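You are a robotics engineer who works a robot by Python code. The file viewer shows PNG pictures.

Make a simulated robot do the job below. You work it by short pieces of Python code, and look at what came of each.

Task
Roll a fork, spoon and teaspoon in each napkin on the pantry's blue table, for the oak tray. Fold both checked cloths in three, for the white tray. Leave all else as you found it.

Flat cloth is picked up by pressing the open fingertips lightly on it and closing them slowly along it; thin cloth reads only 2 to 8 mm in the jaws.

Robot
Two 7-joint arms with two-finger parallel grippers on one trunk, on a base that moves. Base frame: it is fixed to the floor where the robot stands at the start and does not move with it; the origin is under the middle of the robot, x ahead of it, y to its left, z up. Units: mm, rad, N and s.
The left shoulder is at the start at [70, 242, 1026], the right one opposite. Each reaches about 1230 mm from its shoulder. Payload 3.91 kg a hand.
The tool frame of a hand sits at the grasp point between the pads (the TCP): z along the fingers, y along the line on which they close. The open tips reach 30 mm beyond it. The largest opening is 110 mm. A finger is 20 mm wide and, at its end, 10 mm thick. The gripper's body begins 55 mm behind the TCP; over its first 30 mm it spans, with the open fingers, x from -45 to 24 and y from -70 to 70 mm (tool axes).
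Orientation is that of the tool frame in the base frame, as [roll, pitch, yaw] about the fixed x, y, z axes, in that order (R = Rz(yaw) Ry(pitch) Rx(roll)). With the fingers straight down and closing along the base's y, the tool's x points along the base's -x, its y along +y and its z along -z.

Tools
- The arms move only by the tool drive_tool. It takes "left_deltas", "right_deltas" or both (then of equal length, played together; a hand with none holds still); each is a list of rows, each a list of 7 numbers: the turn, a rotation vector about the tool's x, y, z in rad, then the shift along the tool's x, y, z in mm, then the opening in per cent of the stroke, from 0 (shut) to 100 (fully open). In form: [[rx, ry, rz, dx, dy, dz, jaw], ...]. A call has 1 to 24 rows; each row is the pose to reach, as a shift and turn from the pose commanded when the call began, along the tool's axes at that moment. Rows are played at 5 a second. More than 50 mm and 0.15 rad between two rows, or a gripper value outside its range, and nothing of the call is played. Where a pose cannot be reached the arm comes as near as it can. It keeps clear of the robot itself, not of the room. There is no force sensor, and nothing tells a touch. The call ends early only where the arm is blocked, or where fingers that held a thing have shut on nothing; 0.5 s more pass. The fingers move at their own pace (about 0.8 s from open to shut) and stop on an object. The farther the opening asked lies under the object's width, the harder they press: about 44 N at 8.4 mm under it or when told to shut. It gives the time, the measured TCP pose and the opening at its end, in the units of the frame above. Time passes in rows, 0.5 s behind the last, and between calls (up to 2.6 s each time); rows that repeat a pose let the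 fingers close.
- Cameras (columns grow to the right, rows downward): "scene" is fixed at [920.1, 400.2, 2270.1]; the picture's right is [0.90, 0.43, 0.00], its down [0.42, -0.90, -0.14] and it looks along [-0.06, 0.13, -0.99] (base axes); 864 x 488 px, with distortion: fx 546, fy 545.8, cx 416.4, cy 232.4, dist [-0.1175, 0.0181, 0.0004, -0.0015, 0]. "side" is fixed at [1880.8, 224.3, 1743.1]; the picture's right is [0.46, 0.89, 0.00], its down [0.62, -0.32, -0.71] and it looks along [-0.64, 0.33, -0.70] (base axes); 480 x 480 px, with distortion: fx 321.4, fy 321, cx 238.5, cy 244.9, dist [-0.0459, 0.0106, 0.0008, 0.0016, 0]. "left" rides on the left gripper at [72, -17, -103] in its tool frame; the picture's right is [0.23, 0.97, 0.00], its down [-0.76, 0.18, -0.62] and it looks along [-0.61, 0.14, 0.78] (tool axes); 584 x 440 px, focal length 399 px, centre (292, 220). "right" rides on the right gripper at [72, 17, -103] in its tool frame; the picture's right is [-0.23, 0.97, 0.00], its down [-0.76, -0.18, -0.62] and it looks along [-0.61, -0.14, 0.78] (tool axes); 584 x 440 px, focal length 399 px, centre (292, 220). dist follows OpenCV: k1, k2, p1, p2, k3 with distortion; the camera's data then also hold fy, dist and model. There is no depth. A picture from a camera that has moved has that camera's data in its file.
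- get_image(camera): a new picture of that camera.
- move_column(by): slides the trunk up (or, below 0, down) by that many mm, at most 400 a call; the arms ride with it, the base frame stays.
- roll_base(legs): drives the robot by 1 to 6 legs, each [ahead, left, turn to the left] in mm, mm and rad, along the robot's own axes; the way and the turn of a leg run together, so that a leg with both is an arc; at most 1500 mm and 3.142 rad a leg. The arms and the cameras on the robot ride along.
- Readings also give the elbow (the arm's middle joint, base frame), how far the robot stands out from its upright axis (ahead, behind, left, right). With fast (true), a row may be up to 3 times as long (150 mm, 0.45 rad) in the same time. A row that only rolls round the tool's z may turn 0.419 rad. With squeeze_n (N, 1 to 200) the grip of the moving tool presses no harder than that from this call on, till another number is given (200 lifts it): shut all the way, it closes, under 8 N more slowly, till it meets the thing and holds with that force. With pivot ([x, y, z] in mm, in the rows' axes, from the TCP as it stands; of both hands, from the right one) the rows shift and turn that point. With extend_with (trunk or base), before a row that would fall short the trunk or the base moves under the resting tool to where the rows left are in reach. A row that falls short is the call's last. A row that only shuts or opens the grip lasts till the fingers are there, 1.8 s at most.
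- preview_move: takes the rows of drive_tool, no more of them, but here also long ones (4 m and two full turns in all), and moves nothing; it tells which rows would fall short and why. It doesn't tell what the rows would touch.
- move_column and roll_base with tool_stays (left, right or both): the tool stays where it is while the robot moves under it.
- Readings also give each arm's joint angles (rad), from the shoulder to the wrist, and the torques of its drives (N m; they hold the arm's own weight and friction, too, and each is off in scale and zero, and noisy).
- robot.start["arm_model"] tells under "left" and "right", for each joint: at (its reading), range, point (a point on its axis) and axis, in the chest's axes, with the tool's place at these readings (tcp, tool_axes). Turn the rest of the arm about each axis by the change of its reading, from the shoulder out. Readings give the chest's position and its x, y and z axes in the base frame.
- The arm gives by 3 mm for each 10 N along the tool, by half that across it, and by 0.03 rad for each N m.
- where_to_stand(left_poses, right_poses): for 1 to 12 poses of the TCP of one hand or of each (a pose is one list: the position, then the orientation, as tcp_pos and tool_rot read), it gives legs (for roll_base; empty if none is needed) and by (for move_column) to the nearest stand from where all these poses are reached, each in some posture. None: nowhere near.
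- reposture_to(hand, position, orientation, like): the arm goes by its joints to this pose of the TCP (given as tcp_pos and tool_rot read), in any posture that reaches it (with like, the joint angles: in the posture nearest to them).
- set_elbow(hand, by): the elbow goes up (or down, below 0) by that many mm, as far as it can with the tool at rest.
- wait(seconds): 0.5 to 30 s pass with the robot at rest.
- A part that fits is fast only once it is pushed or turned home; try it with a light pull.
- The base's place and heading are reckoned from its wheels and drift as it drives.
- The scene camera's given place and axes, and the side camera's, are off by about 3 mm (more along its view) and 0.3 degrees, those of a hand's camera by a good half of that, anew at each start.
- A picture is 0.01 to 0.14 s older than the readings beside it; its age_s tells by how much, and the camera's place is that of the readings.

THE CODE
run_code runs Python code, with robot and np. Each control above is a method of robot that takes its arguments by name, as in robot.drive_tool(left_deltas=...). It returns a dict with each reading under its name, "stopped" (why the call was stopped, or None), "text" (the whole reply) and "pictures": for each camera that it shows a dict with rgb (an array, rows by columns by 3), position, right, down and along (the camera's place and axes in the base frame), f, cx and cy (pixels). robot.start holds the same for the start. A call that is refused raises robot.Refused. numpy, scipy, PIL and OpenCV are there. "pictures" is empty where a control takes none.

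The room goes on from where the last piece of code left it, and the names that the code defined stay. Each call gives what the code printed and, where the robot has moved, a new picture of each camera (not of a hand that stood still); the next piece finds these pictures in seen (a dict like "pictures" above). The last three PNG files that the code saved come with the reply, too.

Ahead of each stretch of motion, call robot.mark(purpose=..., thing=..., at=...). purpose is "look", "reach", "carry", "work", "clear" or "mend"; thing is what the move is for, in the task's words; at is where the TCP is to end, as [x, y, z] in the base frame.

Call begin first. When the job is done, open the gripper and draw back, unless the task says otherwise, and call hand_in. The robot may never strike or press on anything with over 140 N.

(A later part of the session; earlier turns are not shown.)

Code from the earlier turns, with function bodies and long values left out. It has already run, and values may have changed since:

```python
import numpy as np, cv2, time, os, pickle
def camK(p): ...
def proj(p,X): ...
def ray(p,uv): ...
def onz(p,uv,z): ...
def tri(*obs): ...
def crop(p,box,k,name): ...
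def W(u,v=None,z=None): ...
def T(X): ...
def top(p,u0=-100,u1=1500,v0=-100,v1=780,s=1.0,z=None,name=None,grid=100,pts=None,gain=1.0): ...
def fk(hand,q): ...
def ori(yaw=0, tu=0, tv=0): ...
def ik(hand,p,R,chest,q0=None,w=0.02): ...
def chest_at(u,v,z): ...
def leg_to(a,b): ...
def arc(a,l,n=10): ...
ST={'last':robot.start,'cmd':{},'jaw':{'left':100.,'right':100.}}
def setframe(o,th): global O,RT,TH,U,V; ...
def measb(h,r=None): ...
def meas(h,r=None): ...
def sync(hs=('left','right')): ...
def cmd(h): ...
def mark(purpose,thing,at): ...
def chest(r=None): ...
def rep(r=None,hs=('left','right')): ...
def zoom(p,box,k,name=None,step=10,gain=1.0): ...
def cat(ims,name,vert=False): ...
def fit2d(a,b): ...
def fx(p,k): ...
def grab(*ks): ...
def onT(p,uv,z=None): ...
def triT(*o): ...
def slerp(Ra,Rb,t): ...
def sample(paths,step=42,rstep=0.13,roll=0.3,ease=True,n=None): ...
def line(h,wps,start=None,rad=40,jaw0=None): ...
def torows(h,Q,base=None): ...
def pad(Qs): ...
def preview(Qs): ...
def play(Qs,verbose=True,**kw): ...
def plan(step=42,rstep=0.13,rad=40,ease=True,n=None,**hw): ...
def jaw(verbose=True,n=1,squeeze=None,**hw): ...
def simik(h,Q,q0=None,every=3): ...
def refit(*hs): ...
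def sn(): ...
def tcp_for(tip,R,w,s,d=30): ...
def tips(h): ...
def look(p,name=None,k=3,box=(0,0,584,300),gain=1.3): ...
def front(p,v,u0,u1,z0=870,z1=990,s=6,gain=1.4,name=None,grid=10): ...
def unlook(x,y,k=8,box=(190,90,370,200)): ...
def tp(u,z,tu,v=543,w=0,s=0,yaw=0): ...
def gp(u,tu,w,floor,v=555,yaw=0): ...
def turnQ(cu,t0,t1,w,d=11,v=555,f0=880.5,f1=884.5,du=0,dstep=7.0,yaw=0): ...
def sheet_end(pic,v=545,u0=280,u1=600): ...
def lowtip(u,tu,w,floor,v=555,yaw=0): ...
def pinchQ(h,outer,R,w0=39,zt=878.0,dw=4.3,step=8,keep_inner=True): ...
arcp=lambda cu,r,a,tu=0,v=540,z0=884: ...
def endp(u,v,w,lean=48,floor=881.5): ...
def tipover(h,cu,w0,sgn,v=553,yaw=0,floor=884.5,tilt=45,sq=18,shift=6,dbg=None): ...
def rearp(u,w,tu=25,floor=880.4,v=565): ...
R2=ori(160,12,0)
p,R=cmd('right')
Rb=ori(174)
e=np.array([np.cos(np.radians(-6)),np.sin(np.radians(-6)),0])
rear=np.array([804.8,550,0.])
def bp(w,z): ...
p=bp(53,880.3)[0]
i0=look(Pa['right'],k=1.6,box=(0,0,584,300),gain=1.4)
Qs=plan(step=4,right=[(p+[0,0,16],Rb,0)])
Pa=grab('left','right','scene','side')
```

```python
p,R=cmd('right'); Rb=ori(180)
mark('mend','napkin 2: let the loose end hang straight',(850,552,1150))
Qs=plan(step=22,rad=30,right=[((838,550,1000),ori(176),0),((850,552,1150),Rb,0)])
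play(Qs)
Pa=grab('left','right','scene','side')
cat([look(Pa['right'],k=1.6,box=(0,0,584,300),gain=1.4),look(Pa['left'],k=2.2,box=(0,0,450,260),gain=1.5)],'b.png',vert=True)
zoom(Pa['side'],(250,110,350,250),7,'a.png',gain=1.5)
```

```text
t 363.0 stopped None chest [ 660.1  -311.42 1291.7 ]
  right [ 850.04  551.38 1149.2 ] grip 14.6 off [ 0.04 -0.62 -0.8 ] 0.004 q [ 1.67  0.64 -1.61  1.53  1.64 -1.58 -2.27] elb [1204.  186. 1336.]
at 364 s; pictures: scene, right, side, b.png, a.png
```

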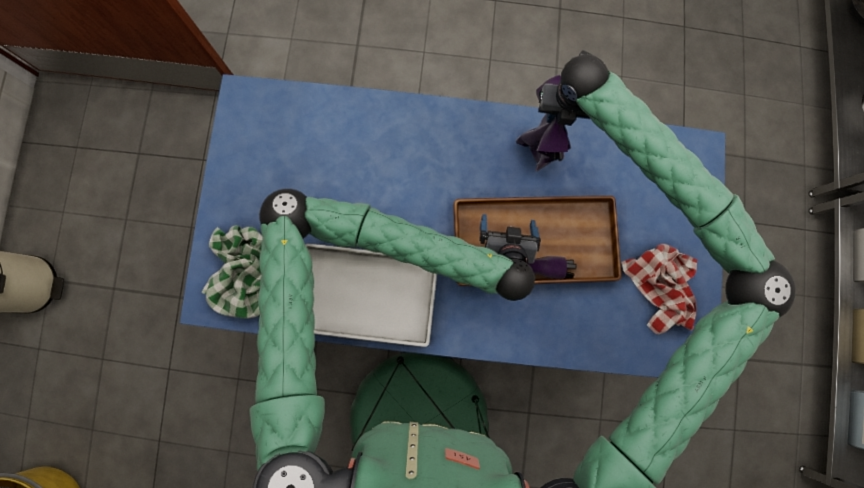

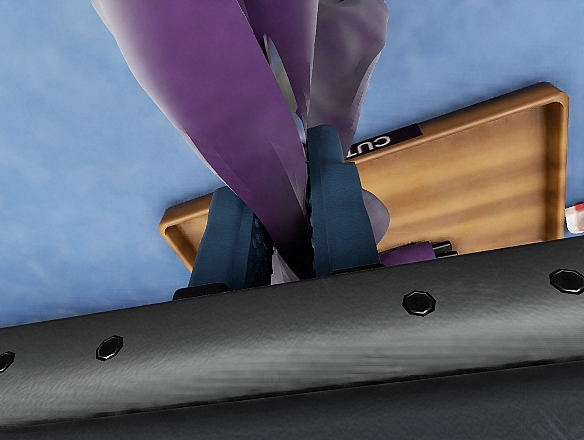

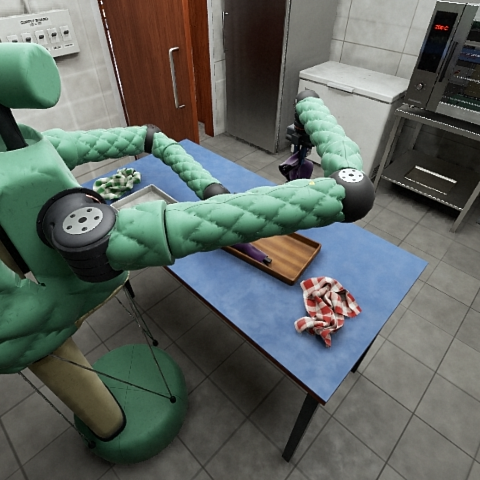

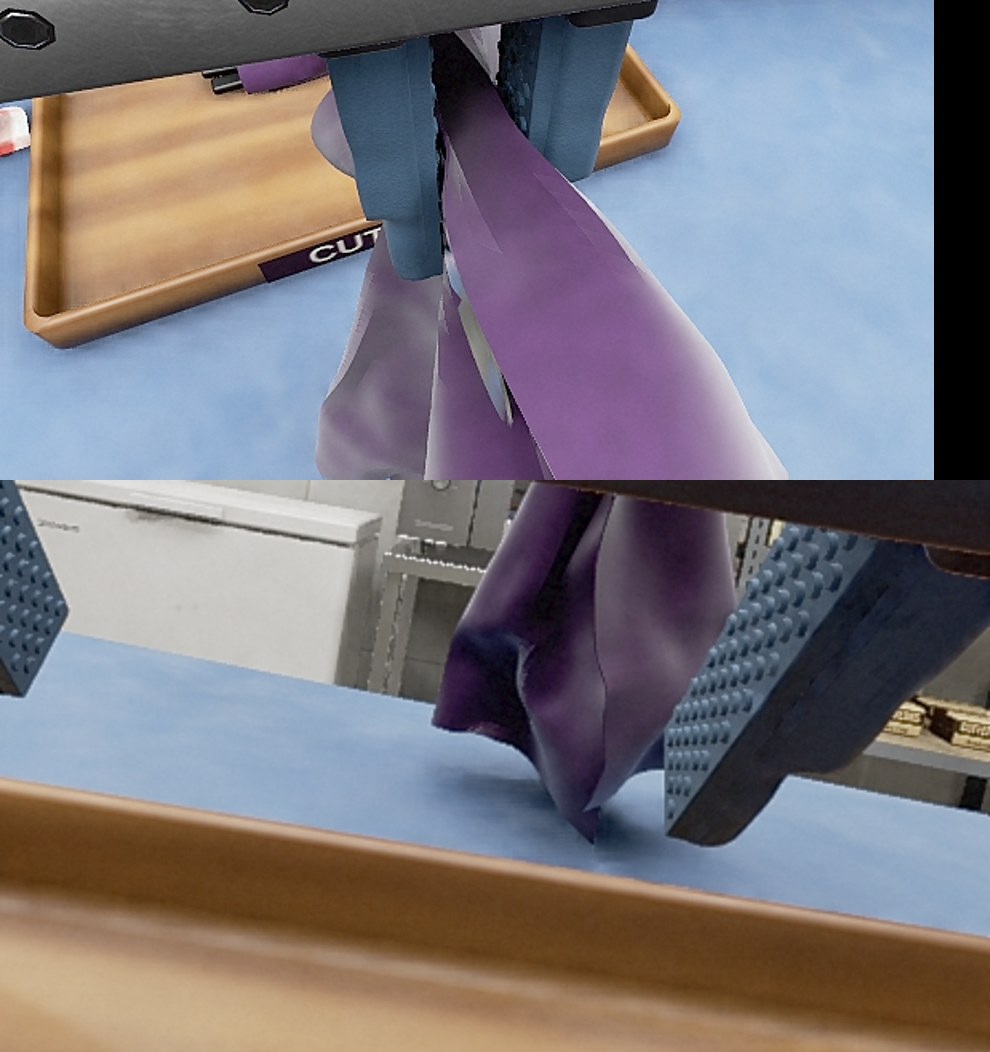

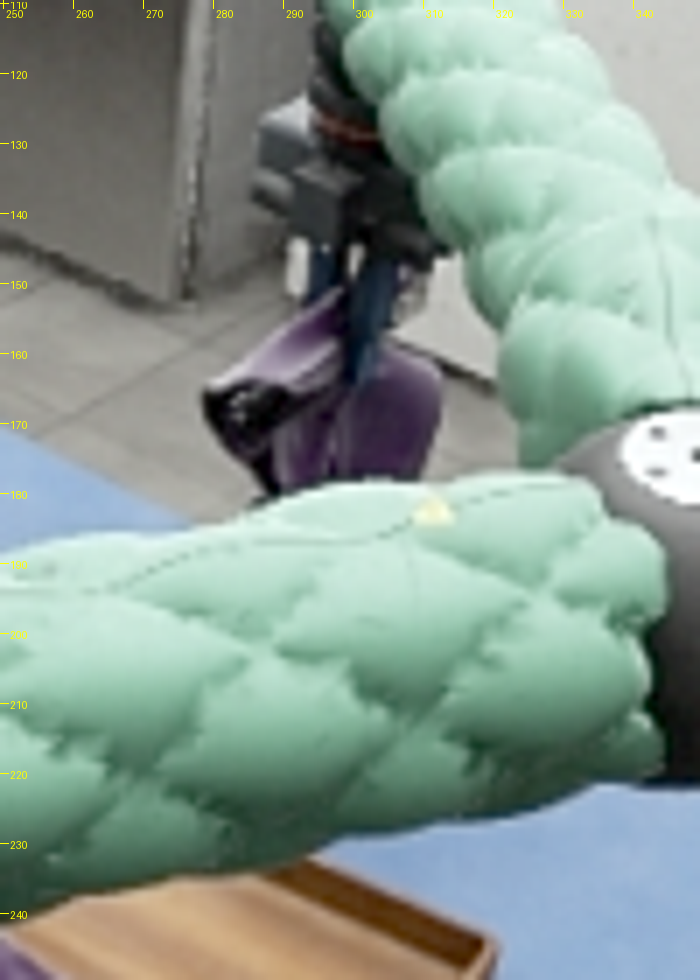

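```python
V2=556
mark('mend','napkin 2: lay it down straight',tp(785,900,40,V2,yaw=180)[0])
wps=[tp(960,1128,0,V2,yaw=180),tp(1050,1120,0,V2,yaw=180),tp(1000,1085,5,V2,yaw=180),tp(925,1005,18,V2,yaw=180),tp(860,935,32,V2,yaw=180),tp(820,908,40,V2,yaw=180),tp(785,901,40,V2,yaw=180)]
Qs=plan(step=24,rad=40,right=wps)
play(Qs)
Pa=grab('left','right','scene','side')
cat([look(Pa['right'],k=1.6,box=(0,0,584,300),gain=1.4),look(Pa['left'],k=2.2,box=(0,0,450,260),gain=1.5)],'b.png',vert=True)
top(Pa['scene'],720,1080,420,680,s=3,z=885,grid=20,gain=1.8,name='a.png')
top(Pa['side'],720,1080,420,680,s=3,z=885,grid=20,gain=1.3,name='c.png')
```

```text
t 369.1 stopped None chest [ 660.4  -311.75 1294.4 ]
  right [804.3  555.24 923.7 ] grip 14.3 off [ 0.02 -0.76 -0.28] 0.003 q [ 1.23  0.69 -1.44  1.44  1.91 -1.02 -2.63] elb [1225.  150. 1151.]
at 369 s; pictures: scene, right, side, b.png, a.png, c.png
```

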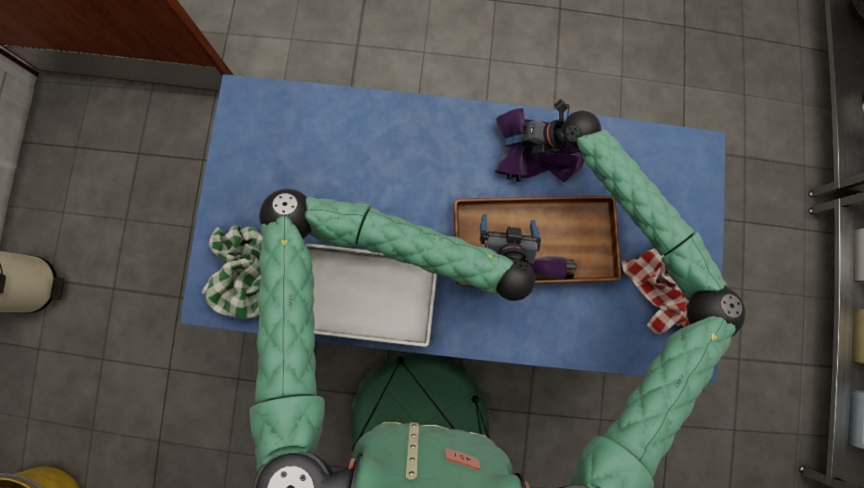

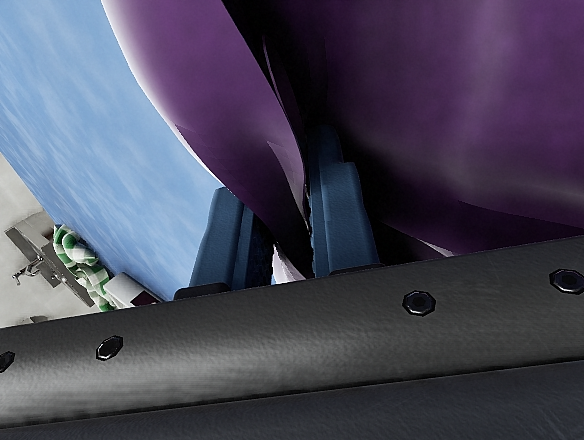

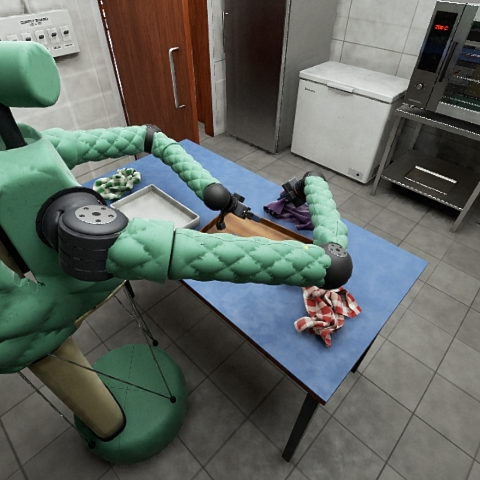

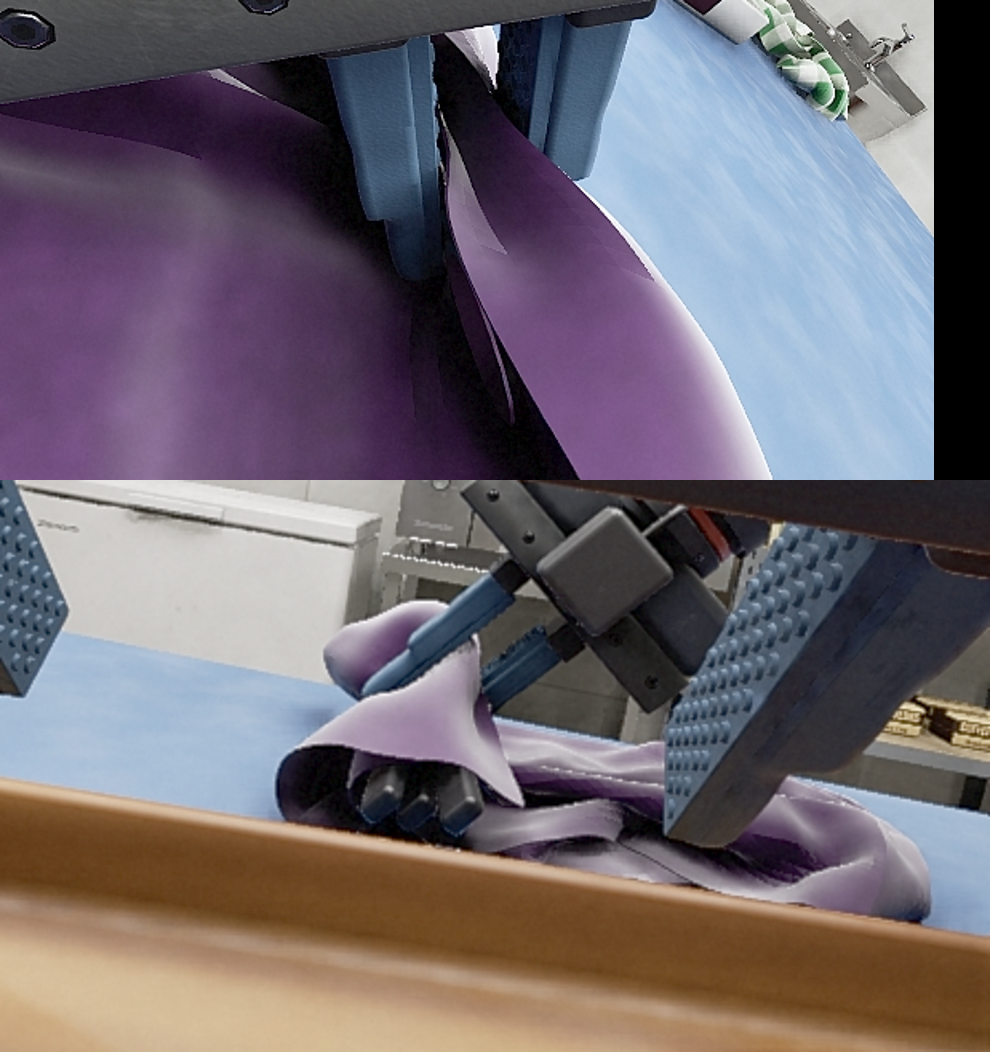

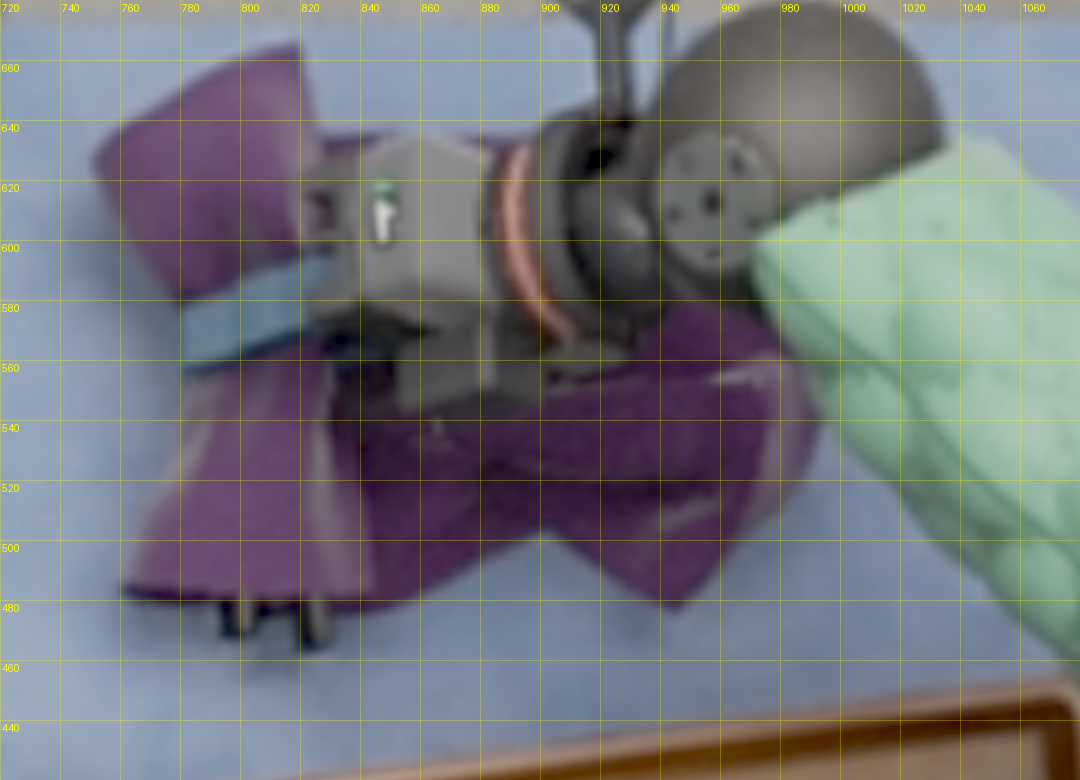

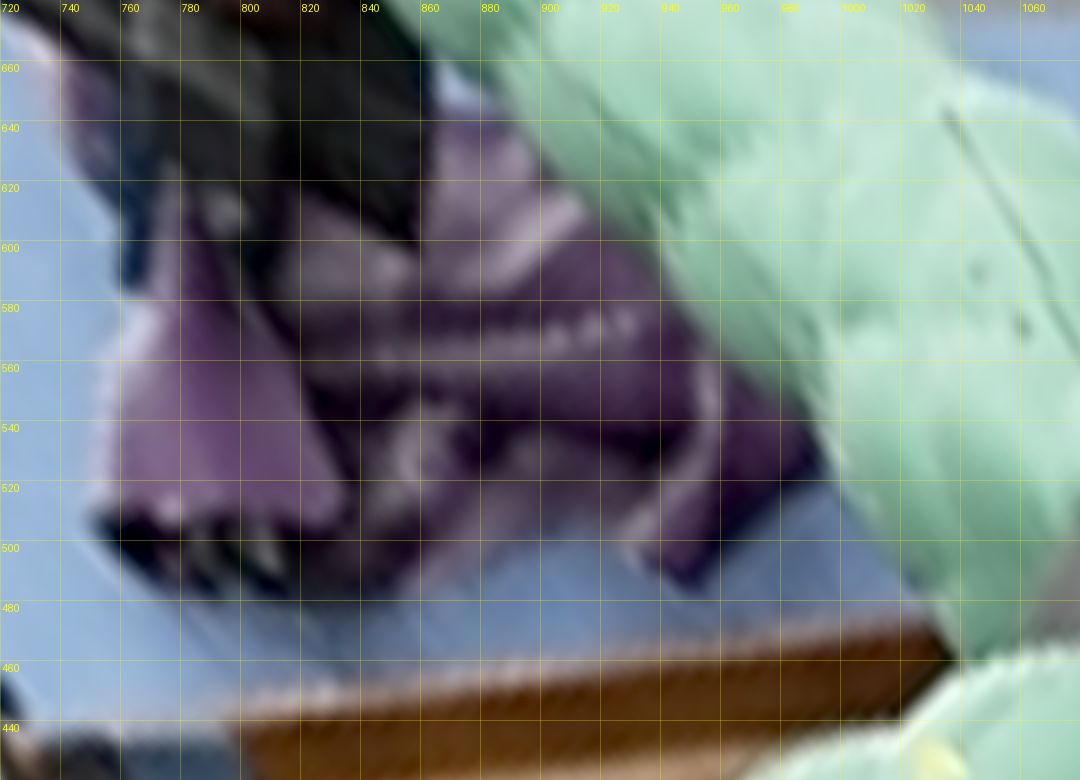

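```python
w=14.3
p,R=cmd('right'); tl=[t for t in tips('right')]; print(tl)
ul=max(t[0] for t in tl)
Qs=plan(step=4,right=[lowtip(ul,42,w,884.5,V2,180)[:2]])
Qs['right']+=[lowtip(ul,42,x,884.5,V2,180) for x in (20,26,32,36)]
play(Qs)
mark('clear','napkin 2: bundle',(985,530,1000))
Qs=plan(step=14,rad=15,right=[lowtip(ul+24,45,36,889,V2,180),lowtip(ul+48,45,36,905,V2,180)],ease=False)
Q2=sample({'right':line('right',[((920,548,985),ori(180,22),36),((975,535,1010),ori(180,8),36)],start=Qs['right'][-1])},step=32)
Qs['right']+=Q2['right']
play(Qs); ST['smp']['right']=ST['smp']['right'][-6:]; refit('right')
Pa=grab('left','right','scene','side')
cat([look(Pa['right'],k=1.8,box=(0,0,584,300),gain=1.4),look(Pa['left'],k=2.4,box=(0,0,450,260),gain=1.5)],'b.png',vert=True)
cat([top(Pa['scene'],720,1080,420,680,s=3,z=888,grid=20,gain=1.8),top(Pa['right'],720,1080,420,680,s=3,z=888,grid=20,gain=1.5)],'a.png',vert=True)
```

```text
[array([790.45, 555.31, 896.14]), array([779.51, 555.28, 905.35])]
t 370.9 stopped None chest [ 660.4  -311.75 1294.4 ]
  right [796.93 555.22 924.8 ] grip 36.4 off [-0.22 -0.78 -0.73] 0.006 q [ 1.21  0.68 -1.42  1.43  1.93 -1.01 -2.65] elb [1223.  149. 1144.]
t 373.6 stopped None chest [ 661.31 -312.19 1294.7 ]
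  right [ 974.99  534.36 1009.3 ] grip 36.4 off [-0.01 -0.64 -0.7 ] 0.005 q [ 1.49  0.84 -1.61  1.56  1.62 -1.37 -2.46] elb [1289.  117. 1262.]
at 374 s; pictures: scene, right, side, b.png, a.png
```

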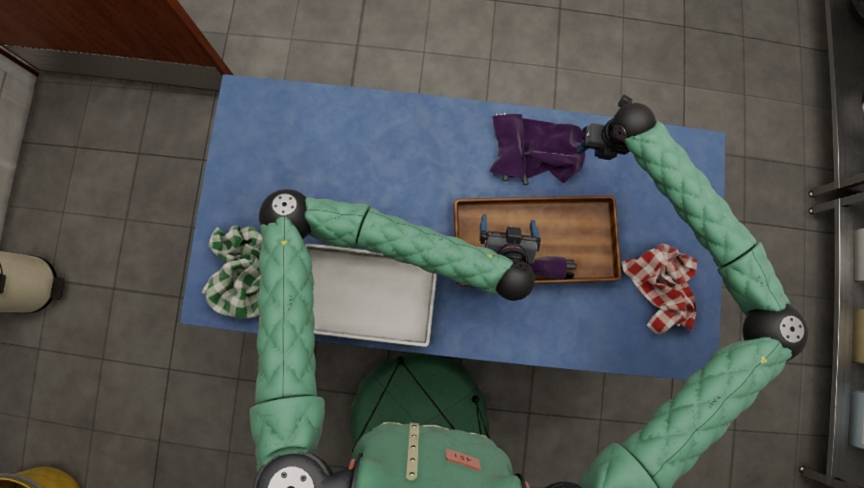

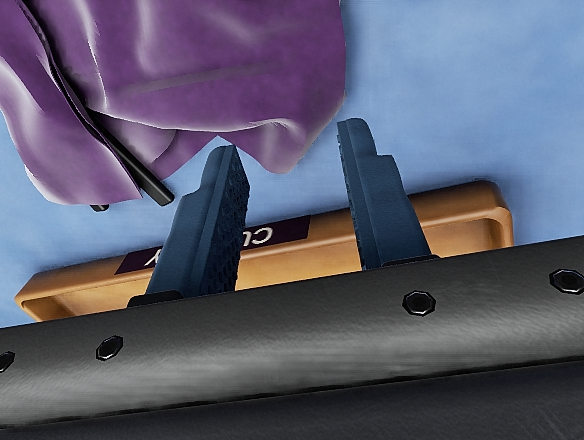

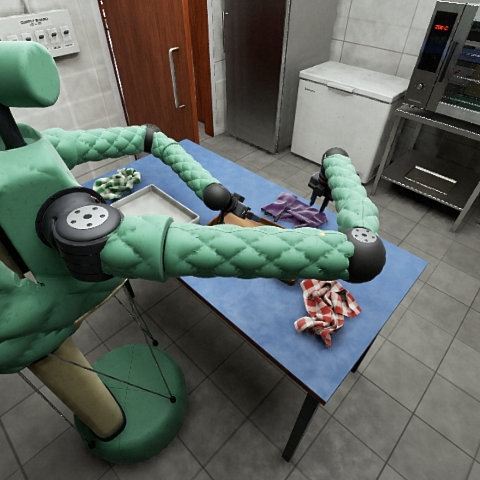

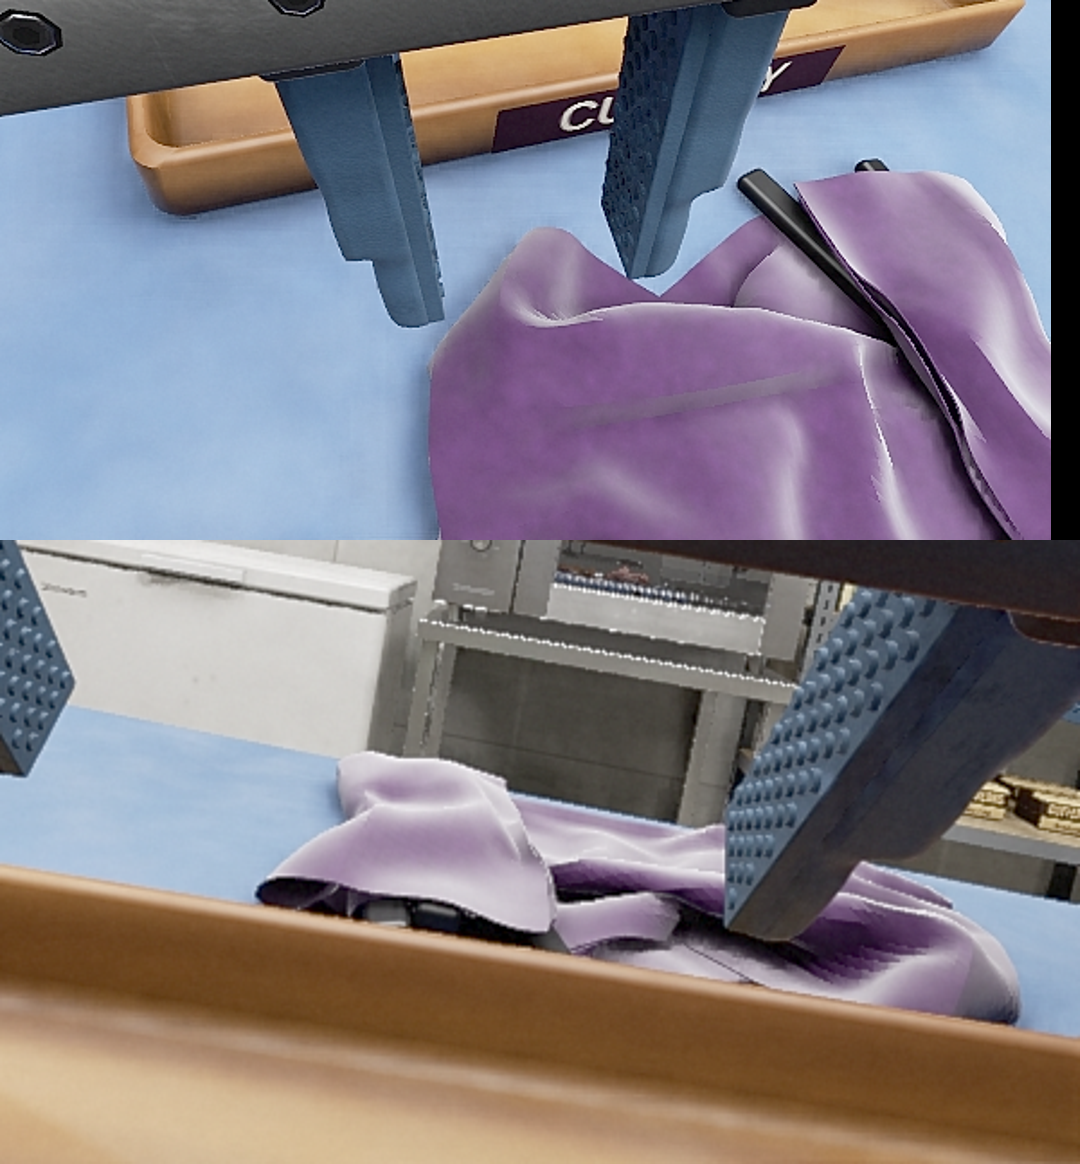

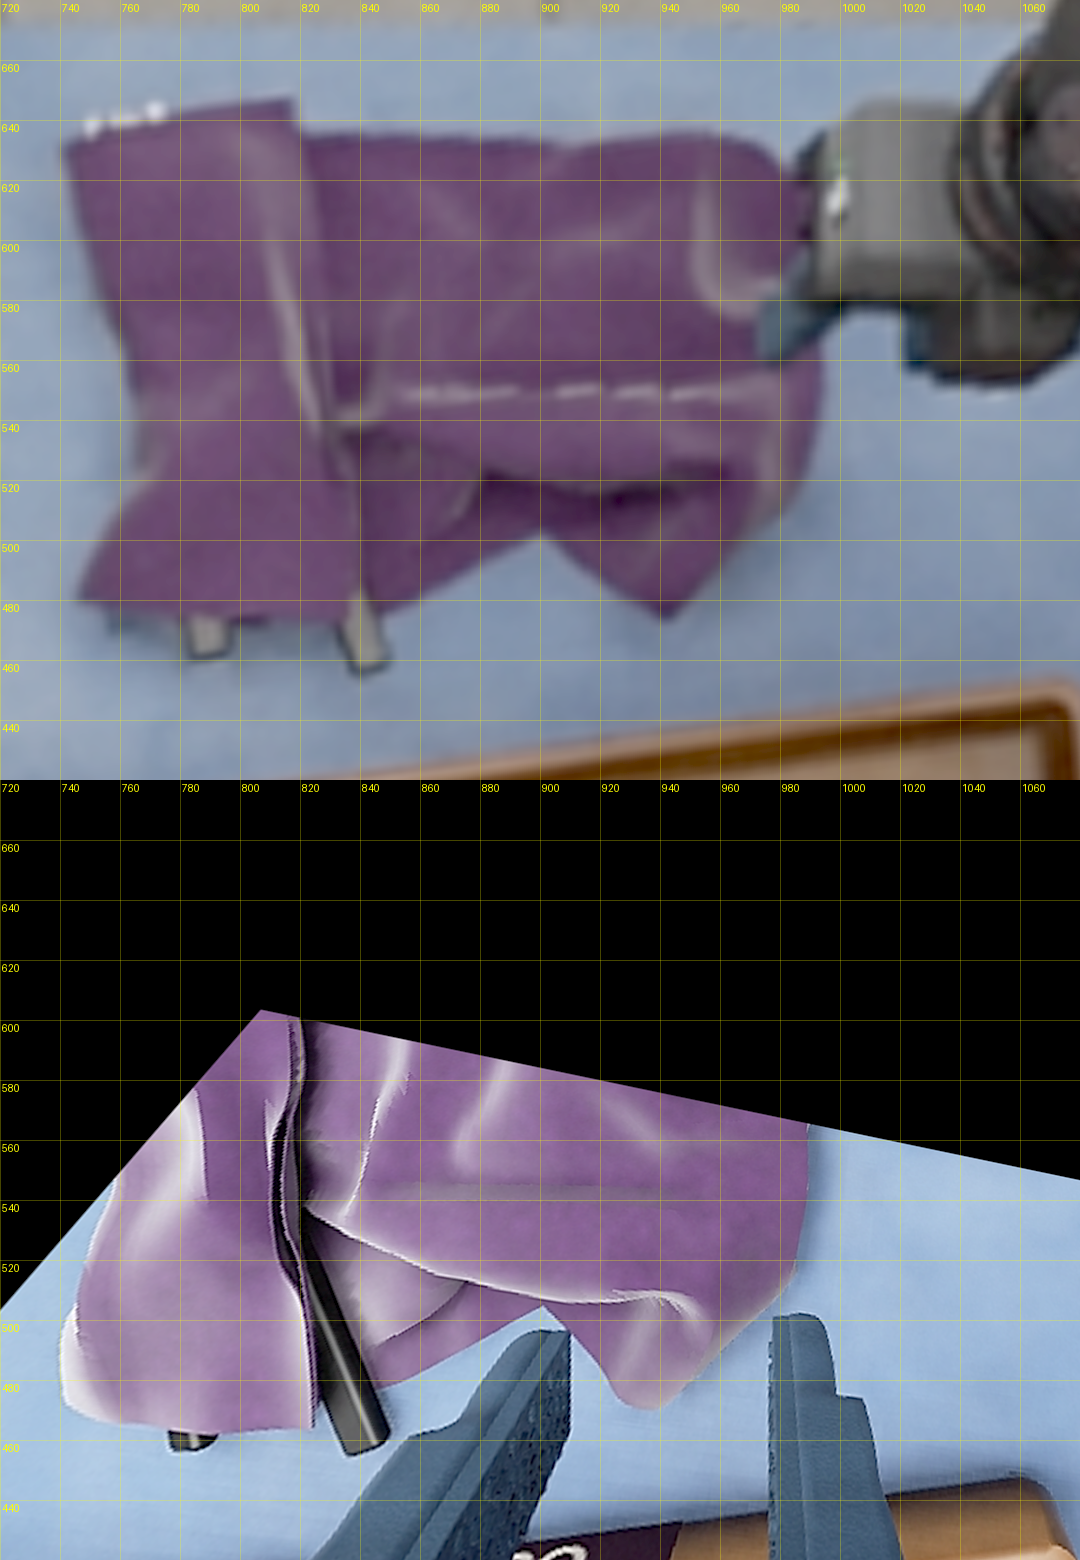

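```python
mark('mend','napkin 2: edge of the flap',tp(820,900,35,565,yaw=180)[0])
Qs=plan(step=32,rad=30,right=[(*tp(842,935,35,565,yaw=180),30)])
play(Qs); refit('right')
Pa=grab('left','right','scene','side')
cat([look(Pa['right'],k=1.8,box=(0,0,584,300),gain=1.6),front(Pa['left'],560,730,890,870,950,s=6.5)],'b.png',vert=True)
cat([top(Pa['scene'],720,900,440,660,s=4,z=895,grid=20,gain=1.8),top(Pa['right'],720,900,440,660,s=4,z=897,grid=20,gain=1.7)],'a.png')
```

```text
t 375.2 stopped None chest [ 660.85 -311.7  1294.6 ]
  right [858.84 564.64 959.6 ] grip 30.4 off [-0.37 -0.36  0.03] 0.002 q [ 1.29  0.74 -1.46  1.43  1.89 -1.11 -2.62] elb [1246.  143. 1183.]
at 375 s; pictures: scene, right, side, b.png, a.png
```

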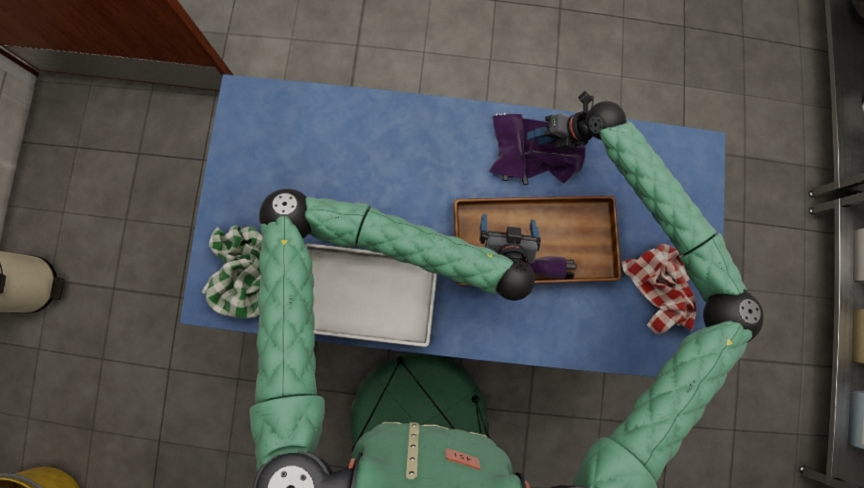

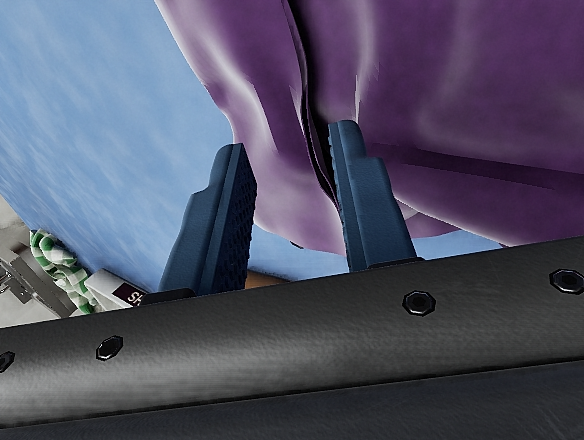

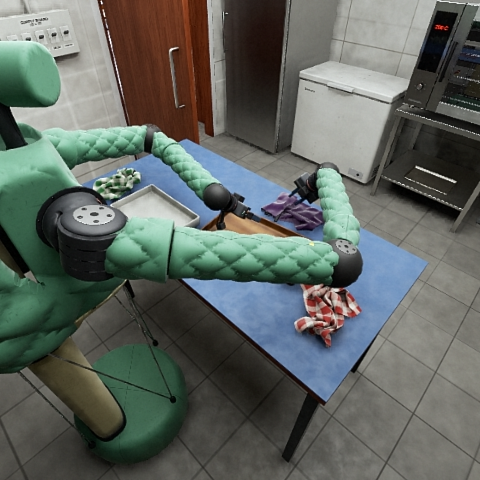

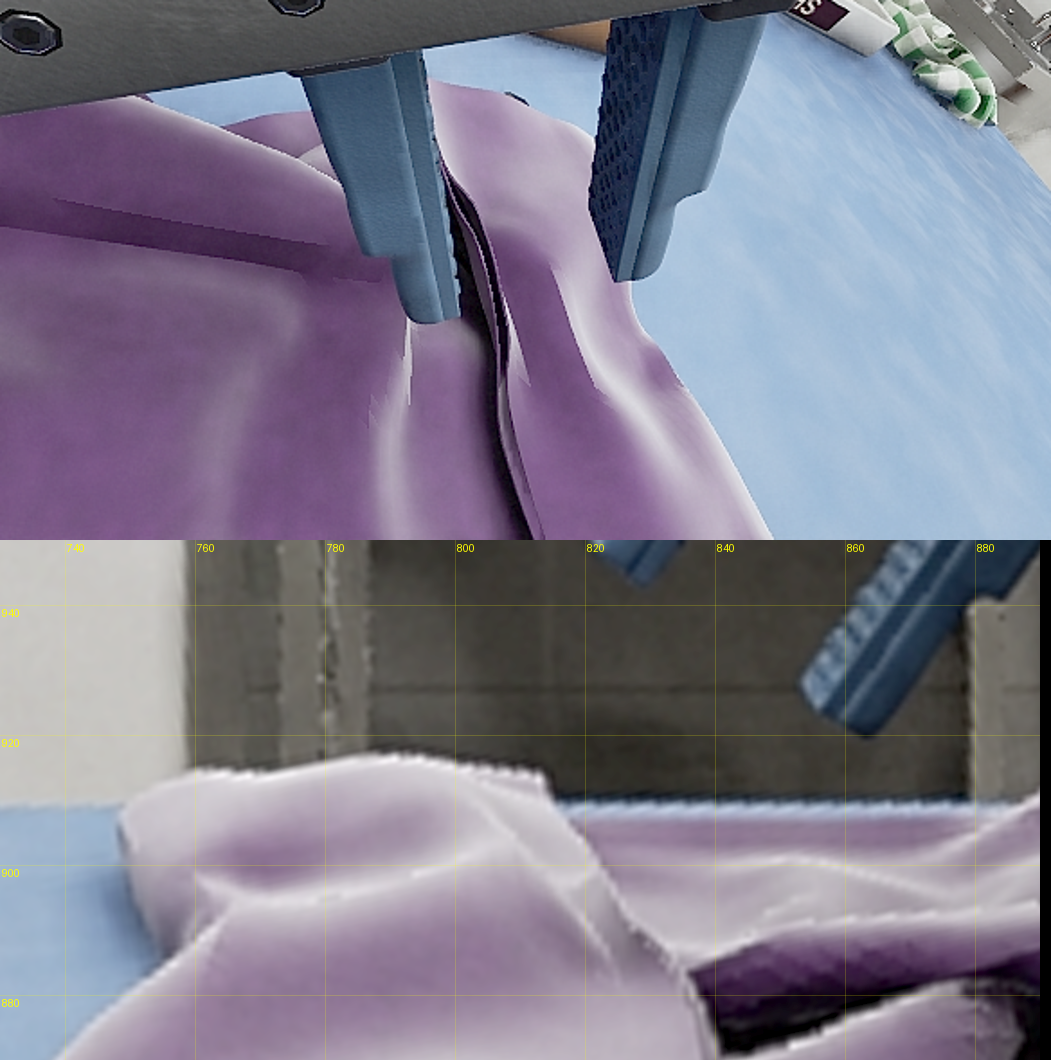

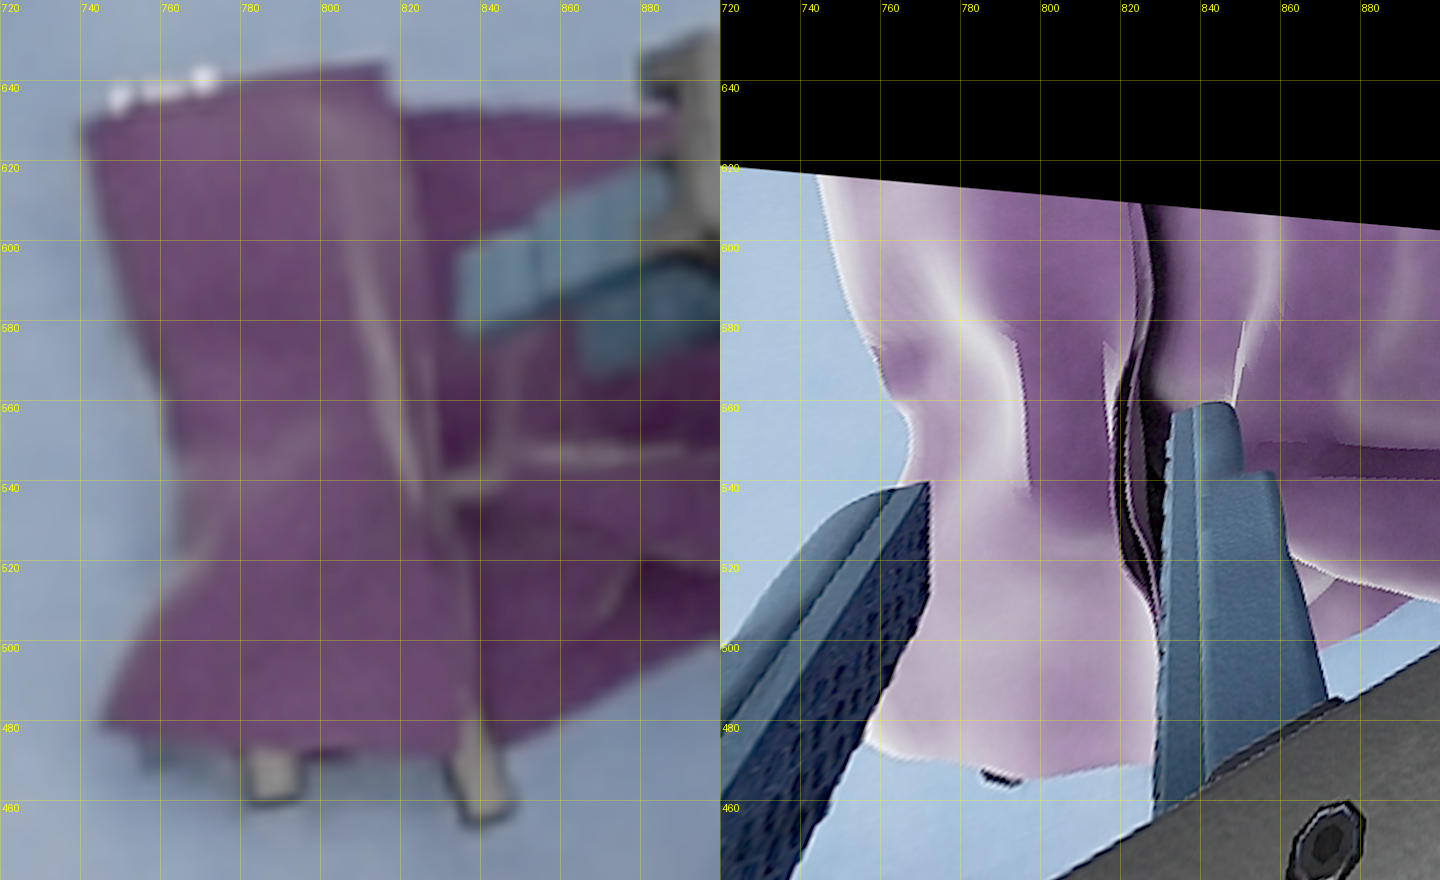

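```python
V3=566
Qs=plan(step=11,rad=10,right=[lowtip(832,45,26,888,V3,180),lowtip(816,45,26,885,V3,180)],ease=False)
Qs['right']+=[lowtip(815,45,w,885,V3,180) for w in (26,21,17,13)]
p,R,_=lowtip(815,45,8,886,V3,180); Qs['right']+=[(p,R,0)]*4
play(Qs,squeeze_n=20); print(tips('right'))
Pa=grab('right'); i0=look(Pa['right'],k=1.6,box=(0,0,584,300),gain=1.5)
assert ST['last']['right_grip_width']>1.2
mark('mend','napkin 2: open the flap',arcp(755,62,25,-28,V3-8)[0])
def arcq(cu,r,a,tu,v,yaw=180,z0=884): return tp(cu-r*np.cos(np.radians(a)),z0+r*np.sin(np.radians(a)),tu,v,yaw=yaw)
wps=[arcq(760,r,a,tu,v) for r,a,tu,v in ((58,140,35,566),(62,112,18,564),(64,85,0,561),(66,58,-15,559),(66,30,-28,557))]
Qs=plan(step=15,rstep=0.12,rad=15,right=wps)
play(Qs)
Pa=grab('left','right','scene','side')
cat([i0,look(Pa['left'],k=2.4,box=(100,0,520,260),gain=1.5)],'b.png',vert=True)
top(Pa['side'],660,1020,420,680,s=3,z=888,grid=20,gain=1.4,name='a.png')
```

```text
t 377.8 stopped None chest [ 660.56 -311.91 1295.1 ]
  right [833.02 566.39 916.9 ] grip 3.1 off [-0.36  0.39 -0.21] 0.005 q [ 1.18  0.7  -1.38  1.38  2.   -1.03 -2.76] elb [1231.  138. 1135.]
(array([812.85, 566.36, 894.64]), array([810.67, 566.35, 896.83]))
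t 381.9 stopped None chest [ 657.65 -310.83 1292.5 ]
  right [688.85 557.39 943.2 ] grip 2.9 off [ 0.09  0.39 -0.29] 0.004 q [ 1.57  0.21 -1.92  1.29  1.43 -1.66 -2.06] elb [ 989.  274. 1282.]
at 382 s; pictures: scene, right, side, b.png, a.png
```

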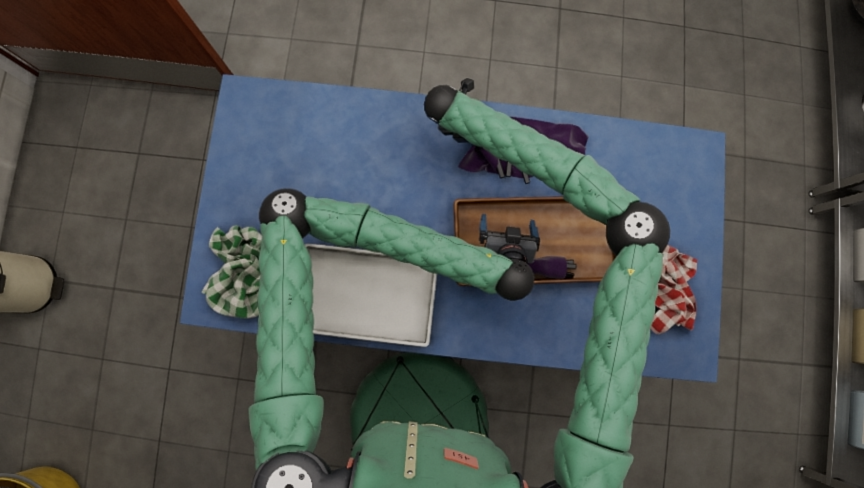

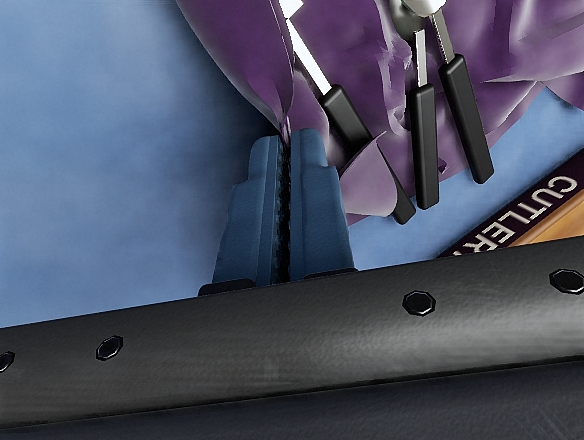

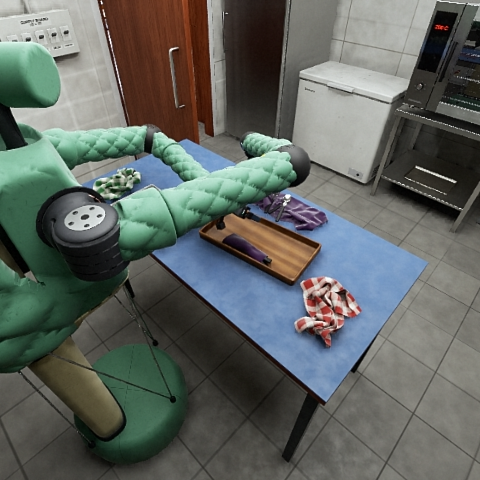

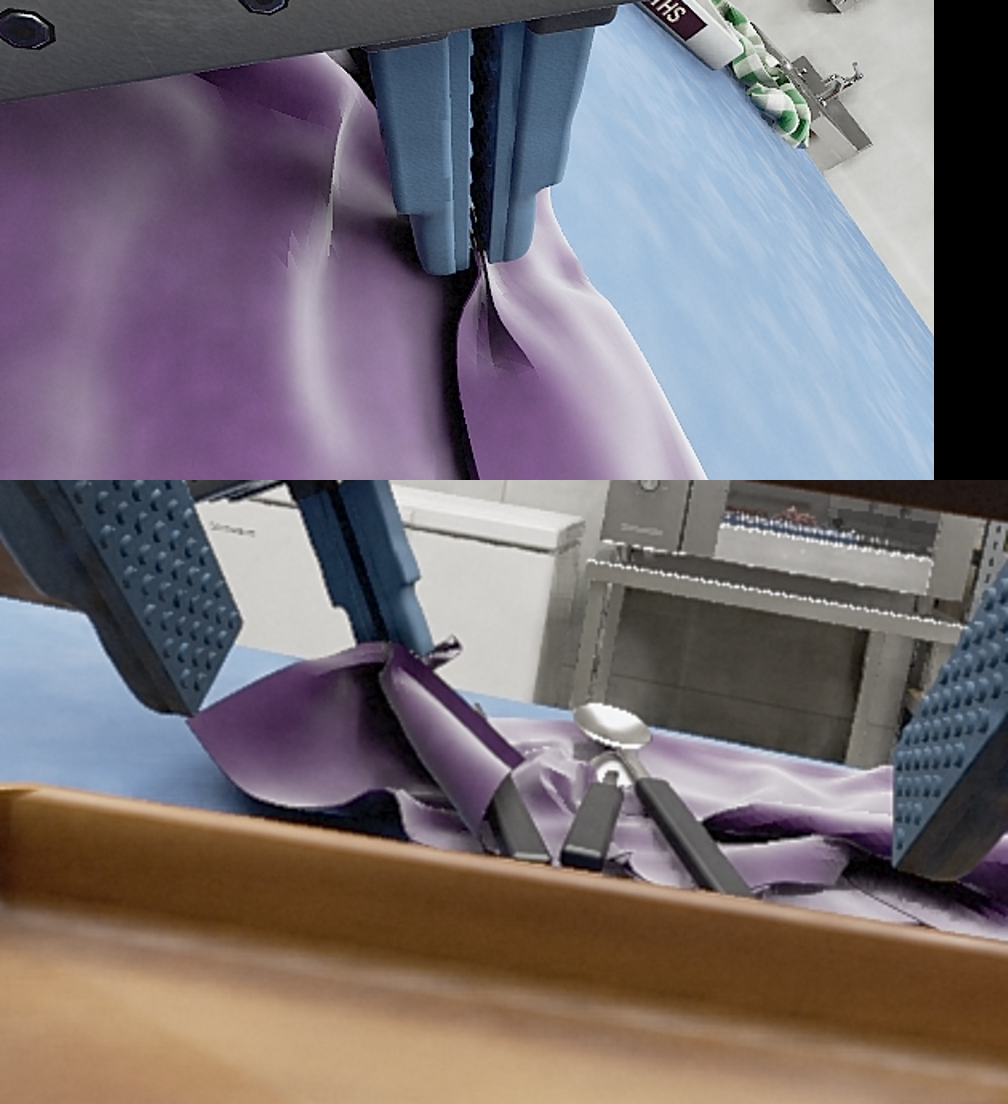

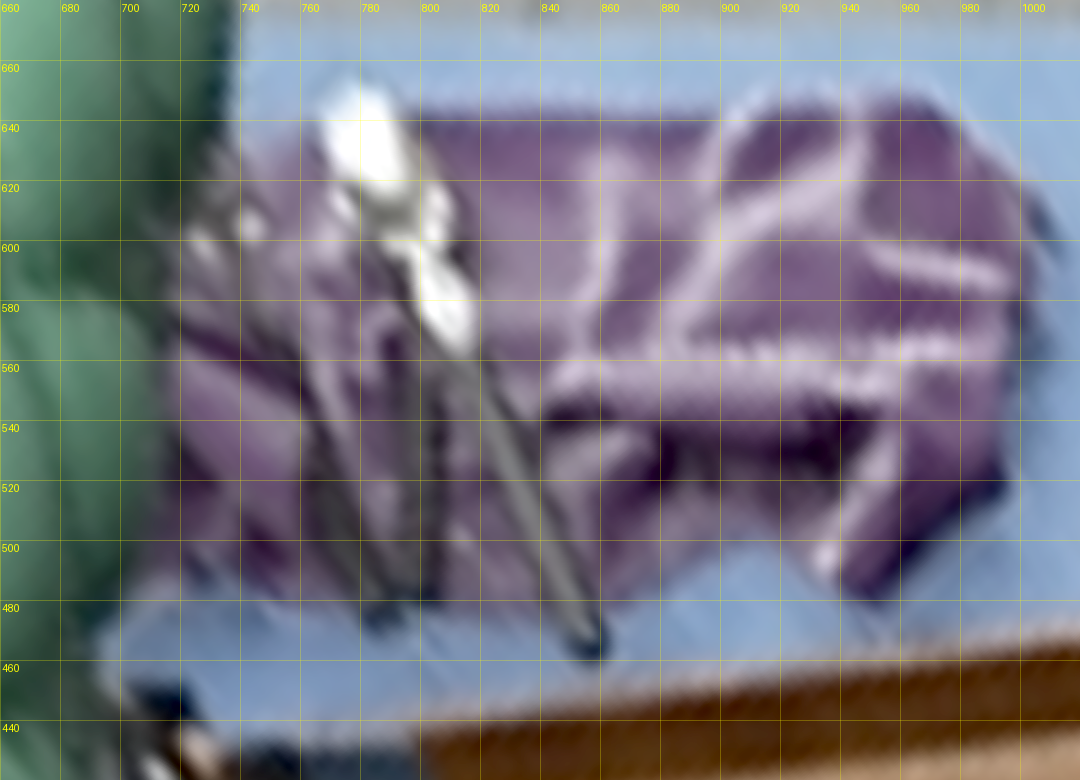

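```python
Qs=plan(step=9,rad=10,right=[tp(688,906,-35,553,yaw=180),tp(679,892,-35,551,yaw=180)])
p,R,j=Qs['right'][-1]
Qs['right']+=[(p+[0,0,2],R,9),(p+[0,0,4],R,15)]
play(Qs,False)
mark('mend','spoon',(815,535,920))
Rs=ori(200)
Qs=plan(step=30,rad=30,right=[(p+[-18,0,22],R,18),((700,548,985),ori(185,-15),24),((815,535,975),Rs,26)])
play(Qs); refit('right')
Pa=grab('left','right','scene','side')
cat([look(Pa['right'],k=1.8,box=(0,0,584,300),gain=1.5),look(Pa['left'],k=2.4,box=(100,0,520,260),gain=1.5)],'b.png',vert=True)
cat([top(Pa['scene'],650,900,440,660,s=3.6,z=890,grid=20,gain=1.8),top(Pa['right'],650,900,440,660,s=3.6,z=892,grid=20,gain=1.6)],'a.png')
```

```text
t 386.9 stopped None chest [ 659.78 -311.41 1297.  ]
  right [815.24 534.81 974.6 ] grip 26.0 off [ 0.24 -0.19 -0.4 ] 0.003 q [ 1.54  0.6  -1.75  1.55  1.53 -1.36 -2.55] elb [1184.  201. 1275.]
at 387 s; pictures: scene, right, side, b.png, a.png
```

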